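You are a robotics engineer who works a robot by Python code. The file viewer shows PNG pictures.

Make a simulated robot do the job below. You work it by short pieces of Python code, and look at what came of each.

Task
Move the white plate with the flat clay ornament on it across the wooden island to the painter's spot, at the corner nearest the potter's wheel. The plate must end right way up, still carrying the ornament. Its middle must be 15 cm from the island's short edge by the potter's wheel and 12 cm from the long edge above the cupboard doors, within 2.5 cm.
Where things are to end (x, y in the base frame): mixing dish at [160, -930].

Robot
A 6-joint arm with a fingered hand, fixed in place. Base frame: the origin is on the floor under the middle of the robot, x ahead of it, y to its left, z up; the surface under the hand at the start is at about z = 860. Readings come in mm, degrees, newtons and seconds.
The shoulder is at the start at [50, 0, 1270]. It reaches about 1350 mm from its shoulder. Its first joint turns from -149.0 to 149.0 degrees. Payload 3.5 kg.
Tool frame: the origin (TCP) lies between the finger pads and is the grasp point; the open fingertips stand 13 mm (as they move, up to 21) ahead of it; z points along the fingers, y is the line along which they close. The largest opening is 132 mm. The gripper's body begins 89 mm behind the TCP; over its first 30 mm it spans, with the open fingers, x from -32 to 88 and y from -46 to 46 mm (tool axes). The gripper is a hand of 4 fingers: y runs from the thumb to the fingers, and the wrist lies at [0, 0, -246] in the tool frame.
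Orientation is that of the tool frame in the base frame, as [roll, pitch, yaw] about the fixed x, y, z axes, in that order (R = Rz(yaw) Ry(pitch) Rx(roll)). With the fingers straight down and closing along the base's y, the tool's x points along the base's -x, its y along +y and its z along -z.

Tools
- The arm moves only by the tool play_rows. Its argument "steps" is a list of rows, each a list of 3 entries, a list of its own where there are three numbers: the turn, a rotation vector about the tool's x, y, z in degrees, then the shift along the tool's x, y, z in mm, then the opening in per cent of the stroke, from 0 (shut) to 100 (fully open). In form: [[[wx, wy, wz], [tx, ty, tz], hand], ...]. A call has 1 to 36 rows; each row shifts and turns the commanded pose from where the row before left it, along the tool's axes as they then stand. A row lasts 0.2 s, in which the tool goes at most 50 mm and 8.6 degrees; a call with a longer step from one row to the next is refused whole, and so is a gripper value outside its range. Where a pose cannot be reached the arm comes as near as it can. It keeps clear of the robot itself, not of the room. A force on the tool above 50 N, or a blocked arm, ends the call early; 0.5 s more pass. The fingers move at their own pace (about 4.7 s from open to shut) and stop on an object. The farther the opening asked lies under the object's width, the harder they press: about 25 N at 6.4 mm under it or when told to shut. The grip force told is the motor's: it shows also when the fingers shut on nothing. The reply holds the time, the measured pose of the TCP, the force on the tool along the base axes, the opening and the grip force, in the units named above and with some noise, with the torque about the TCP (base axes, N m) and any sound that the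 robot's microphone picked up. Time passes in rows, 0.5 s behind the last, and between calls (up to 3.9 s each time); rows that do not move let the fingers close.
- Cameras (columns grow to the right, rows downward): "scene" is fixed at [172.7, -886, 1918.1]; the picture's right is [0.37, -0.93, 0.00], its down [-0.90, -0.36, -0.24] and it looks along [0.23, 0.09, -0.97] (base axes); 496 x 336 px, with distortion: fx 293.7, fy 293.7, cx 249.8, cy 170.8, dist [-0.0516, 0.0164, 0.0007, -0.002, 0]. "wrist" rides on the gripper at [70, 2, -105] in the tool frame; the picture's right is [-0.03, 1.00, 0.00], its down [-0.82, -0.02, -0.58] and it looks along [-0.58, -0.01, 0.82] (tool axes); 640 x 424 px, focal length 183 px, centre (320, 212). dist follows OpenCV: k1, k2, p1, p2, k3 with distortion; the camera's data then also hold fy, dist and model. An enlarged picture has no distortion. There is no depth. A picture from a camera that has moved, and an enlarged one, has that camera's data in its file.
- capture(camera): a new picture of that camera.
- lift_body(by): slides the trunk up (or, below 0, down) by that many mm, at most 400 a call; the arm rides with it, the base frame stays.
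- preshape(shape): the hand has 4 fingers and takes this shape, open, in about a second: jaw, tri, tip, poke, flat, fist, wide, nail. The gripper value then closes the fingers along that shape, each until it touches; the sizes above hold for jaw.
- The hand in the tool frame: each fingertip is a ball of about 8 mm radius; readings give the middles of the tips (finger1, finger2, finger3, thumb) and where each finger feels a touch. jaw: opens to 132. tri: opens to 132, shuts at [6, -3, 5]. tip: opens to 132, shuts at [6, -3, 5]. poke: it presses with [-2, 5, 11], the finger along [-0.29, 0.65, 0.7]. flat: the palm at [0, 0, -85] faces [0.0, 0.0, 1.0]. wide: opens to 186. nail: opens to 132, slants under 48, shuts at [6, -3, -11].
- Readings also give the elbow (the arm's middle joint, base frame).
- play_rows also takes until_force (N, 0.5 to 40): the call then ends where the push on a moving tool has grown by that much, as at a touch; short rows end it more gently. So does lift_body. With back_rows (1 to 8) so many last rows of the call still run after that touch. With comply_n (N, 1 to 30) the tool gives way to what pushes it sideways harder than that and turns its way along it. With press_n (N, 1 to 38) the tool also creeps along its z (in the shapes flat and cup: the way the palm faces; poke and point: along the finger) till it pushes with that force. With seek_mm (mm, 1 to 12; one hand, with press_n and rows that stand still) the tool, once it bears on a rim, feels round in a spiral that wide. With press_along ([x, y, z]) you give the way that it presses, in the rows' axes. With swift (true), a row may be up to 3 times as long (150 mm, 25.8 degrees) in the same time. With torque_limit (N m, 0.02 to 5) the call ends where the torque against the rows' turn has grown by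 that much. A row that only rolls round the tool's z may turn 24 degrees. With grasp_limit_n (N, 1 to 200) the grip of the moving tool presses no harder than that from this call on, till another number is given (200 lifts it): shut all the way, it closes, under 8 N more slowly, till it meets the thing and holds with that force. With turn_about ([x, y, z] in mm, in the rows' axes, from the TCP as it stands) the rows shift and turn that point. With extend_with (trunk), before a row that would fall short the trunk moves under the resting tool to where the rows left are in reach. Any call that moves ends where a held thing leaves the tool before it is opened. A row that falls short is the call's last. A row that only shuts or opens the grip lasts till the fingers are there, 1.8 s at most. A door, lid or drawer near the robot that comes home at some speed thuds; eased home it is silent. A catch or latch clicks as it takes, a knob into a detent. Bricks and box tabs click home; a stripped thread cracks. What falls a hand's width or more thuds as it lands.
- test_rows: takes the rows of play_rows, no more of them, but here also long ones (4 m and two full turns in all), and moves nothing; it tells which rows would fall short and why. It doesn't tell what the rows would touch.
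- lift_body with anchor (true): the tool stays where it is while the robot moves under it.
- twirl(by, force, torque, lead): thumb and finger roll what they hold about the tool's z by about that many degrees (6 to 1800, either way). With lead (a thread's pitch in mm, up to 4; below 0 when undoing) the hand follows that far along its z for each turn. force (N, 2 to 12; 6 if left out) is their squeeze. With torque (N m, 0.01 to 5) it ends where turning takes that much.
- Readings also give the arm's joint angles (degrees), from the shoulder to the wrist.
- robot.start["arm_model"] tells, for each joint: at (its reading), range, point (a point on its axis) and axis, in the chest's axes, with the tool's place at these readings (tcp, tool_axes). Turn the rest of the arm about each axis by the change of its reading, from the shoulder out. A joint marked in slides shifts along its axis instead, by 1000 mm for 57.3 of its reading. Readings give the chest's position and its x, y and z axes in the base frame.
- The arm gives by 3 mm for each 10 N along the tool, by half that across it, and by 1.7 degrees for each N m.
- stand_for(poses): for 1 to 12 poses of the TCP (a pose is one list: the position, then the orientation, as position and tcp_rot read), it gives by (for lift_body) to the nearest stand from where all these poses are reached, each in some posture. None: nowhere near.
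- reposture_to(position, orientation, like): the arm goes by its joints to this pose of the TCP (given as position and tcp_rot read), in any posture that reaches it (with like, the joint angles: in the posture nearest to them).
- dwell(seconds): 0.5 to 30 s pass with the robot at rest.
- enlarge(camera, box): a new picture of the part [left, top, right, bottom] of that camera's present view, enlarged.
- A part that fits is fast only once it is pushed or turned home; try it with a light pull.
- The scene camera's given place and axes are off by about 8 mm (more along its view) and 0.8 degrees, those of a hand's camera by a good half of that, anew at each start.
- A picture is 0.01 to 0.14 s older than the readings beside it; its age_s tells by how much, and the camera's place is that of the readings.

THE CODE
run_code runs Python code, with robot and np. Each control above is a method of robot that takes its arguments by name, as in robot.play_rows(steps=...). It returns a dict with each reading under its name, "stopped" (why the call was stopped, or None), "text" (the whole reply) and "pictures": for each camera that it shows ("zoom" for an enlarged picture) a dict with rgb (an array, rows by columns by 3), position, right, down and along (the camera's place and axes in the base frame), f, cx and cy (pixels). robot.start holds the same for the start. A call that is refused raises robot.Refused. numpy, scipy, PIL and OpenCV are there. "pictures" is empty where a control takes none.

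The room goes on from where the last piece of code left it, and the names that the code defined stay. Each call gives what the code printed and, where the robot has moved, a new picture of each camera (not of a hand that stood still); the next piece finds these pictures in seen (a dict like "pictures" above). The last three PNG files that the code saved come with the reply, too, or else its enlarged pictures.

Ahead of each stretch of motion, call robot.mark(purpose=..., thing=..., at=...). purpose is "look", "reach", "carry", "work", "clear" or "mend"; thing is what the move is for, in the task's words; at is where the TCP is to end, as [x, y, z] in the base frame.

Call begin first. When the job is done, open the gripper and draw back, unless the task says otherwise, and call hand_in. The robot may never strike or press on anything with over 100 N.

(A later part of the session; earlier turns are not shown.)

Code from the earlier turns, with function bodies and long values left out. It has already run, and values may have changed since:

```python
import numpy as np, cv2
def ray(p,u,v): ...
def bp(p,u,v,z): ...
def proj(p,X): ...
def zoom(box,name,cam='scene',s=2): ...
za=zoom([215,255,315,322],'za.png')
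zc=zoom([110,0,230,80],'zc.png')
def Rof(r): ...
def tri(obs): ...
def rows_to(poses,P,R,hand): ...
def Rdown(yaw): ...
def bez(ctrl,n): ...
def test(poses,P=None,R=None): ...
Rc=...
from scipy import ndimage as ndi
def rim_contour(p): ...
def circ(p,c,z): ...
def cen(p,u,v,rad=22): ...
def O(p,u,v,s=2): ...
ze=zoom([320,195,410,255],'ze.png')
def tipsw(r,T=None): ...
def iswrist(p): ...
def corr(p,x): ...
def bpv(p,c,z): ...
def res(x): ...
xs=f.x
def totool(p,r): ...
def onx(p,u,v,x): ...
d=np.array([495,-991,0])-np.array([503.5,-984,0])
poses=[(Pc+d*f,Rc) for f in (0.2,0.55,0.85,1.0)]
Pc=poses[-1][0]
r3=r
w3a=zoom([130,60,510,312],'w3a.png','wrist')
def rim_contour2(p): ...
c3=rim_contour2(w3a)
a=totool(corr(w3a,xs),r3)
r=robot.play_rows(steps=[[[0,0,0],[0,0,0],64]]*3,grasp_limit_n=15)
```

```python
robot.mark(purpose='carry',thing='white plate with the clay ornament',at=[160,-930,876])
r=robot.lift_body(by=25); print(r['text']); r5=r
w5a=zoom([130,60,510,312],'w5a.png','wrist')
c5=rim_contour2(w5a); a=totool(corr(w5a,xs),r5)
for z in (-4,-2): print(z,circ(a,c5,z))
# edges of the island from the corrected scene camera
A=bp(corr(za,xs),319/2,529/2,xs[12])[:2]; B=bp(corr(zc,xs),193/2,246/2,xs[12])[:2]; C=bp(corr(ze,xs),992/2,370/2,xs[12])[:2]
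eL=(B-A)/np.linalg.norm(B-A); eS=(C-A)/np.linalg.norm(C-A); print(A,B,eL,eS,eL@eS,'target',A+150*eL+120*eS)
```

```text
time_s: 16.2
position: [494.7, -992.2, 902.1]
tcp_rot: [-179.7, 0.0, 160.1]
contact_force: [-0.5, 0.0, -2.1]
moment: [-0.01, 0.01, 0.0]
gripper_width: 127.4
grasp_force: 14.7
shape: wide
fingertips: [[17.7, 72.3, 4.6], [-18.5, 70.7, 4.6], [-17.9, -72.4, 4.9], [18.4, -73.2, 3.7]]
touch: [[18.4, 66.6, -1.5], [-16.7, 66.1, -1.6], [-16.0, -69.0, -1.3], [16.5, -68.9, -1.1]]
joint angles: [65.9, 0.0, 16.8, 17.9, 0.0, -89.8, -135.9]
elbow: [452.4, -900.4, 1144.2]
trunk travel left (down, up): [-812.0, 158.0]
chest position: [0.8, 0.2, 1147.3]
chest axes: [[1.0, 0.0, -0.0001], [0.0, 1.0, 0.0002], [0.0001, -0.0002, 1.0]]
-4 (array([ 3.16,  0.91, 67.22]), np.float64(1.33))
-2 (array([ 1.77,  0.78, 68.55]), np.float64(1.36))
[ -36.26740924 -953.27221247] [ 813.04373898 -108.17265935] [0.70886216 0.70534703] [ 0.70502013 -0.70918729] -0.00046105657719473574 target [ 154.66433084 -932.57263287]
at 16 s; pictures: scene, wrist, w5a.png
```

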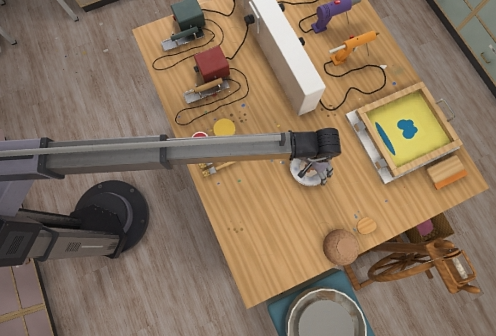

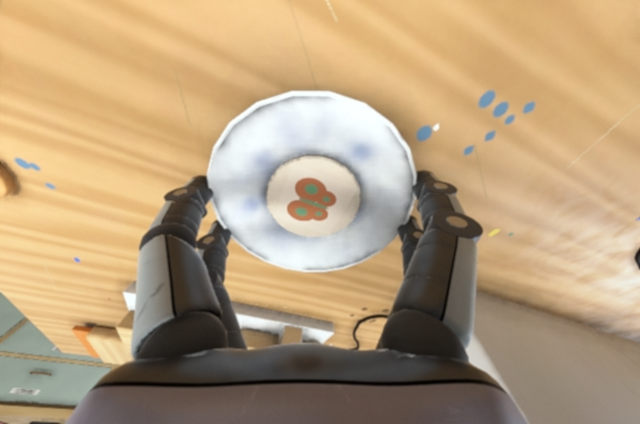

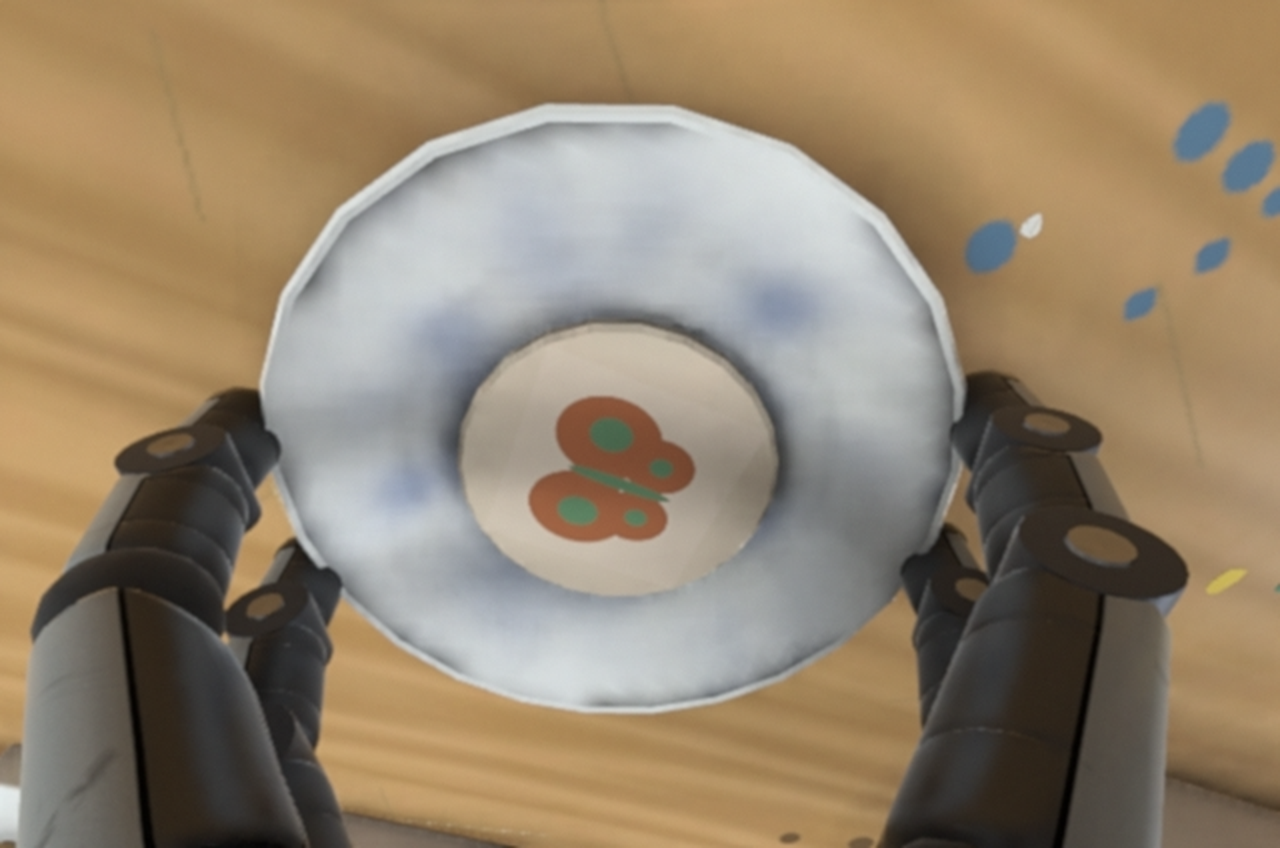

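```python
Pc=np.array([494.6,-991.5,901.0]); goal=np.array([158.5,-932.5,901.0])
pts,_=bez([Pc,goal],22); rows=rows_to([(p,Rc) for p in pts],Pc,Rc,64)
t=robot.test_rows(steps=rows)['text']; print(t)
if t.startswith('every row'):
    robot.mark(purpose='carry',thing='white plate with the clay ornament',at=[158,-932,876])
    r=robot.play_rows(steps=rows); print(r['text']); r6=r; Pc=goal
```

```text
every row is in reach
fingertips at the last pose, as now bent (base frame): [[167.0, -858.0, 895.0], [200.0, -872.0, 895.0], [151.0, -1007.0, 895.0], [115.0, -995.0, 896.0]]
time_s: 21.1
position: [158.7, -932.5, 902.3]
tcp_rot: [-179.7, 0.1, 160.1]
contact_force: [0.1, 0.0, -1.5]
moment: [-0.03, -0.02, -0.01]
gripper_width: 127.4
grasp_force: 15.2
shape: wide
fingertips: [[18.1, 73.7, 5.7], [-17.4, 72.5, 4.8], [-17.8, -72.4, 5.2], [19.0, -73.4, 5.1]]
touch: [[17.8, 68.2, -0.9], [-15.9, 66.5, -0.5], [-15.8, -66.8, -0.9], [17.3, -67.7, -1.0]]
joint angles: [83.4, 0.0, 12.6, 13.6, 0.1, -89.8, -153.5]
elbow: [147.2, -834.4, 1146.1]
joints allow a turn about the tool's z of: [320.0, -10.0]
trunk travel left (down, up): [-812.0, 158.0]
chest position: [0.8, 0.2, 1147.3]
chest axes: [[1.0, 0.0, -0.0001], [0.0, 1.0, 0.0002], [0.0001, -0.0002, 1.0]]
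at 21 s; pictures: scene, wrist
```

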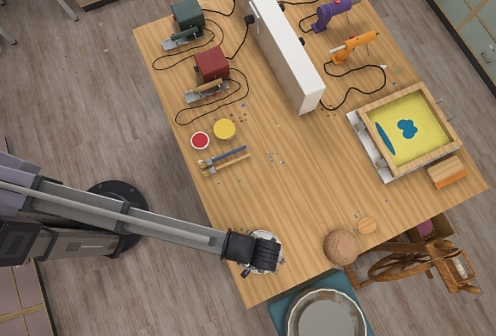

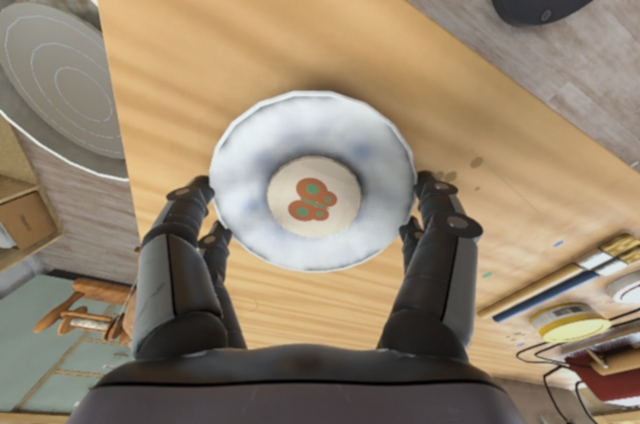

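```python
w6=corr(seen['wrist'],xs)
def dist(Pt,a,b):
    e=(b-a)/np.linalg.norm(b-a); d=Pt-a; return abs(e[0]*d[1]-e[1]*d[0])
cpl=(np.array(r6['position'])+Rof(r6['tcp_rot'])@[1.5,0,0])[:2]
dS=dist(cpl,bp(w6,98,0,859.3)[:2],bp(w6,131,190,859.3)[:2]); dL=dist(cpl,bp(w6,406,0,859.3)[:2],bp(w6,639,172,859.3)[:2])
print(cpl,dS,dL)
if abs(dS-150)<10 and abs(dL-120)<10:
    r=robot.lift_body(by=-29,until_force=3); print(r['text']); r7=r
```

```text
[ 157.28956996 -931.98943145] 149.6761413471227 119.98210761581953
time_s: 23.3
position: [159.0, -932.7, 876.6]
tcp_rot: [-179.8, 0.0, 160.1]
contact_force: [-0.2, -0.4, 0.4]
moment: [0.07, 0.0, -0.04]
gripper_width: 127.7
grasp_force: 15.1
shape: wide
fingertips: [[18.1, 73.7, 5.7], [-17.8, 72.9, 5.0], [-17.8, -72.4, 5.2], [18.0, -72.3, 5.7]]
touch: [[17.8, 67.8, -0.7], [-15.4, 67.2, -1.4], [-15.7, -67.1, -0.4], [15.9, -67.9, -1.2]]
joint angles: [83.4, 0.0, 12.7, 13.6, 0.1, -89.8, -153.4]
elbow: [146.4, -834.2, 1119.9]
trunk travel left (down, up): [-788.0, 182.0]
chest position: [-1.4, 0.3, 1124.3]
chest axes: [[1.0, 0.0, 0.0], [0.0, 1.0, -0.0001], [0.0, 0.0001, 1.0]]
stopped: the force on the tool changed by as much as was asked; the commanded pose is now the measured one
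at 23 s; pictures: scene, wrist
```

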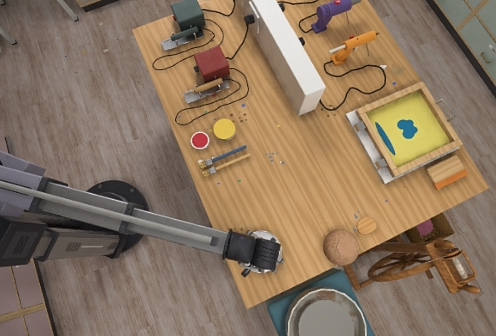

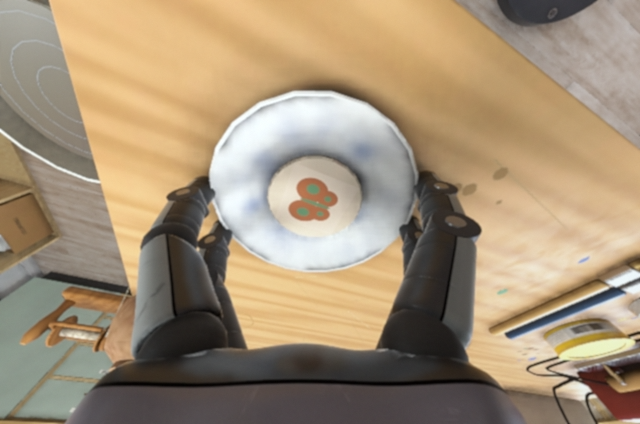

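```python
robot.mark(purpose='clear',thing='white plate with the clay ornament',at=[159,-933,1016])
r=robot.play_rows(steps=[[[0,0,0],[0,0,0],90]]); print(r['text'])
if r['gripper_width']>152 and not r.get('touch'):
    r=robot.lift_body(by=140); print(r['text']); r8=r
    w8a=zoom([220,75,400,195],'w8a.png','wrist')
    s8=zoom([205,205,335,315],'s8.png')
```

```text
time_s: 24.9
position: [158.9, -932.7, 876.5]
tcp_rot: [-179.7, 0.1, 160.1]
contact_force: [0.7, -0.2, -0.8]
mean force: [0.06, -0.03, 0.11]
moment: [0.01, 0.03, 0.0]
gripper_width: 166.6
grasp_force: 0.1
shape: wide
fingertips: [[17.7, 90.8, -5.6], [-17.7, 91.9, -7.6], [-17.7, -91.5, -6.3], [18.6, -92.3, -5.0]]
joint angles: [83.4, 0.0, 12.7, 13.6, 0.0, -89.8, -153.5]
elbow: [145.2, -829.4, 1122.2]
joints allow a turn about the tool's z of: [320.0, -10.0]
trunk travel left (down, up): [-788.0, 182.0]
chest position: [-1.4, 0.2, 1124.3]
chest axes: [[1.0, 0.0, 0.0], [0.0, 1.0, 0.0], [0.0, 0.0, 1.0]]
time_s: 26.9
position: [159.4, -933.1, 1018.3]
tcp_rot: [-179.7, 0.1, 160.1]
contact_force: [0.6, 1.0, -0.5]
moment: [0.0, 0.02, 0.01]
gripper_width: 166.7
grasp_force: 0.1
shape: wide
fingertips: [[17.7, 90.8, -5.6], [-17.7, 91.9, -7.6], [-17.7, -91.5, -6.3], [18.6, -92.3, -5.0]]
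joint angles: [83.4, 0.0, 12.7, 13.6, 0.0, -89.8, -153.5]
elbow: [146.0, -834.0, 1262.9]
trunk travel left (down, up): [-928.0, 42.0]
chest position: [0.7, -0.8, 1263.6]
chest axes: [[1.0, 0.0, 0.0], [0.0, 1.0, -0.0001], [0.0, 0.0001, 1.0]]
at 27 s; pictures: scene, wrist, w8a.png, s8.png
```

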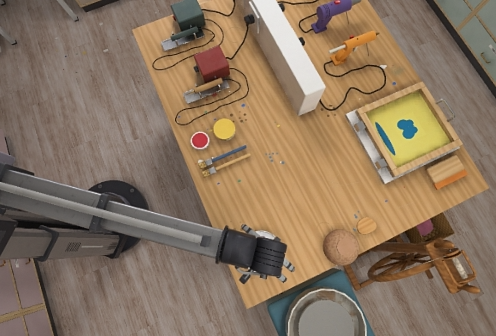

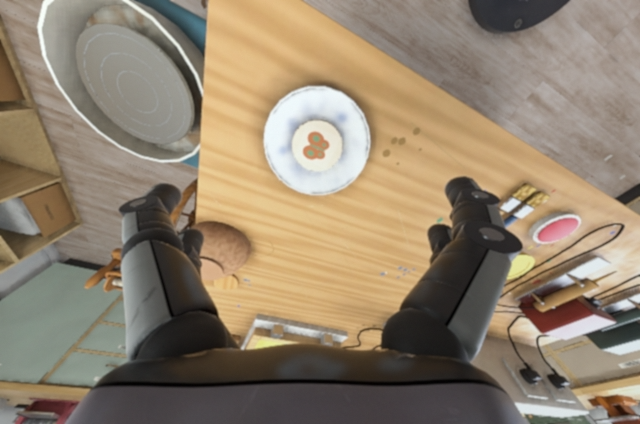

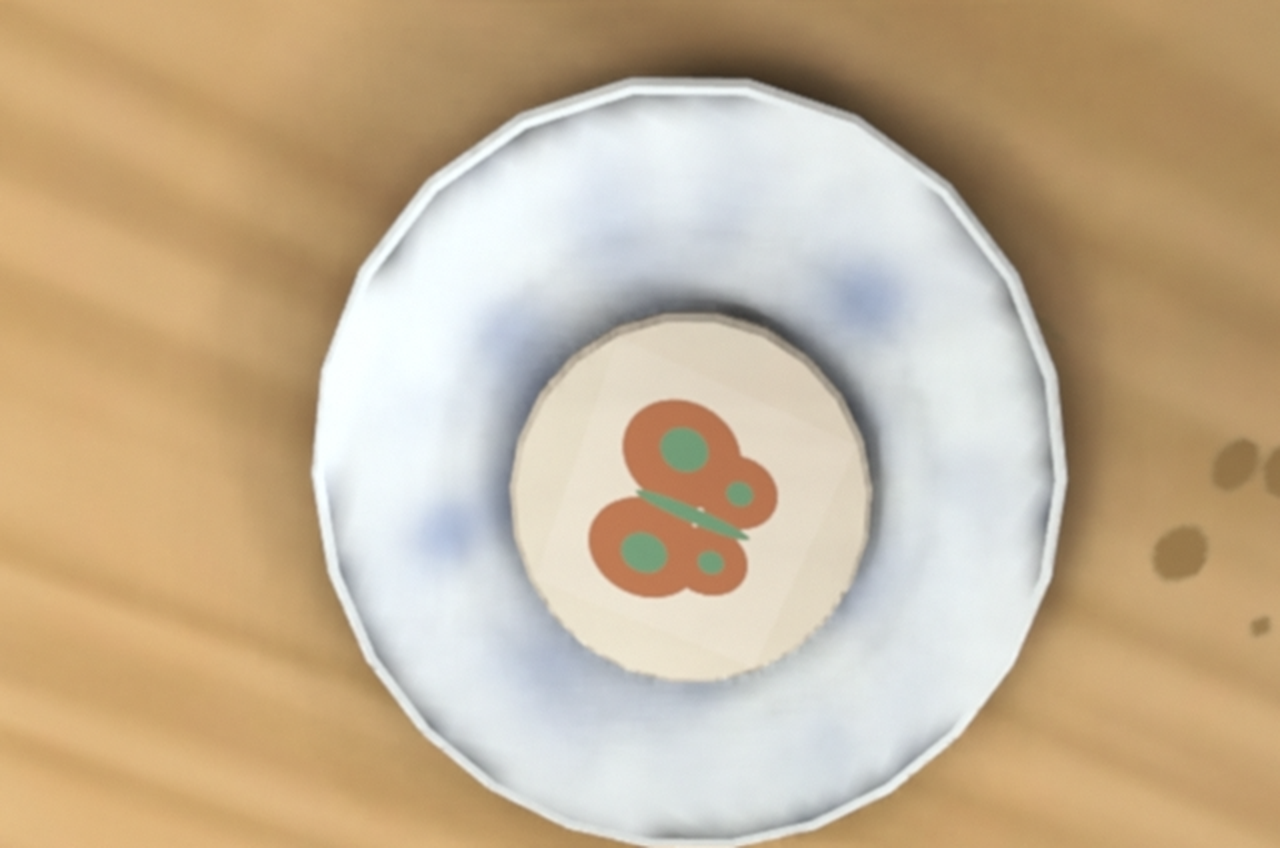

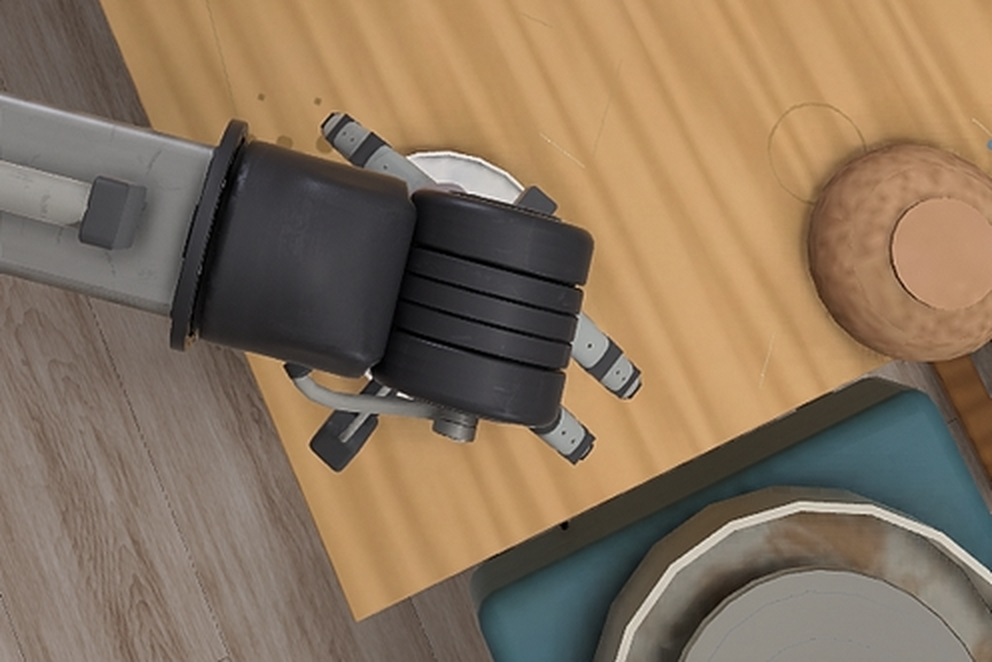

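```python
w8=corr(seen['wrist'],xs); (cx_,cy_,rad),e=circ(corr(w8a,xs),rim_contour(w8a),878.1); cpl=np.array([cx_,cy_])
print(cpl,rad,e,dist(cpl,bp(w8,208,0,859.3)[:2],bp(w8,199,170,859.3)[:2]),dist(cpl,bp(w8,302,0,859.3)[:2],bp(w8,618,200,859.3)[:2]))
```

```text
[ 157.17 -931.41] 69.57 0.28 151.19025850837025 120.86673423660883
at 27 s; pictures: none, as the robot has not moved
```

Request:
hand_in()

```text
Handed in.
```

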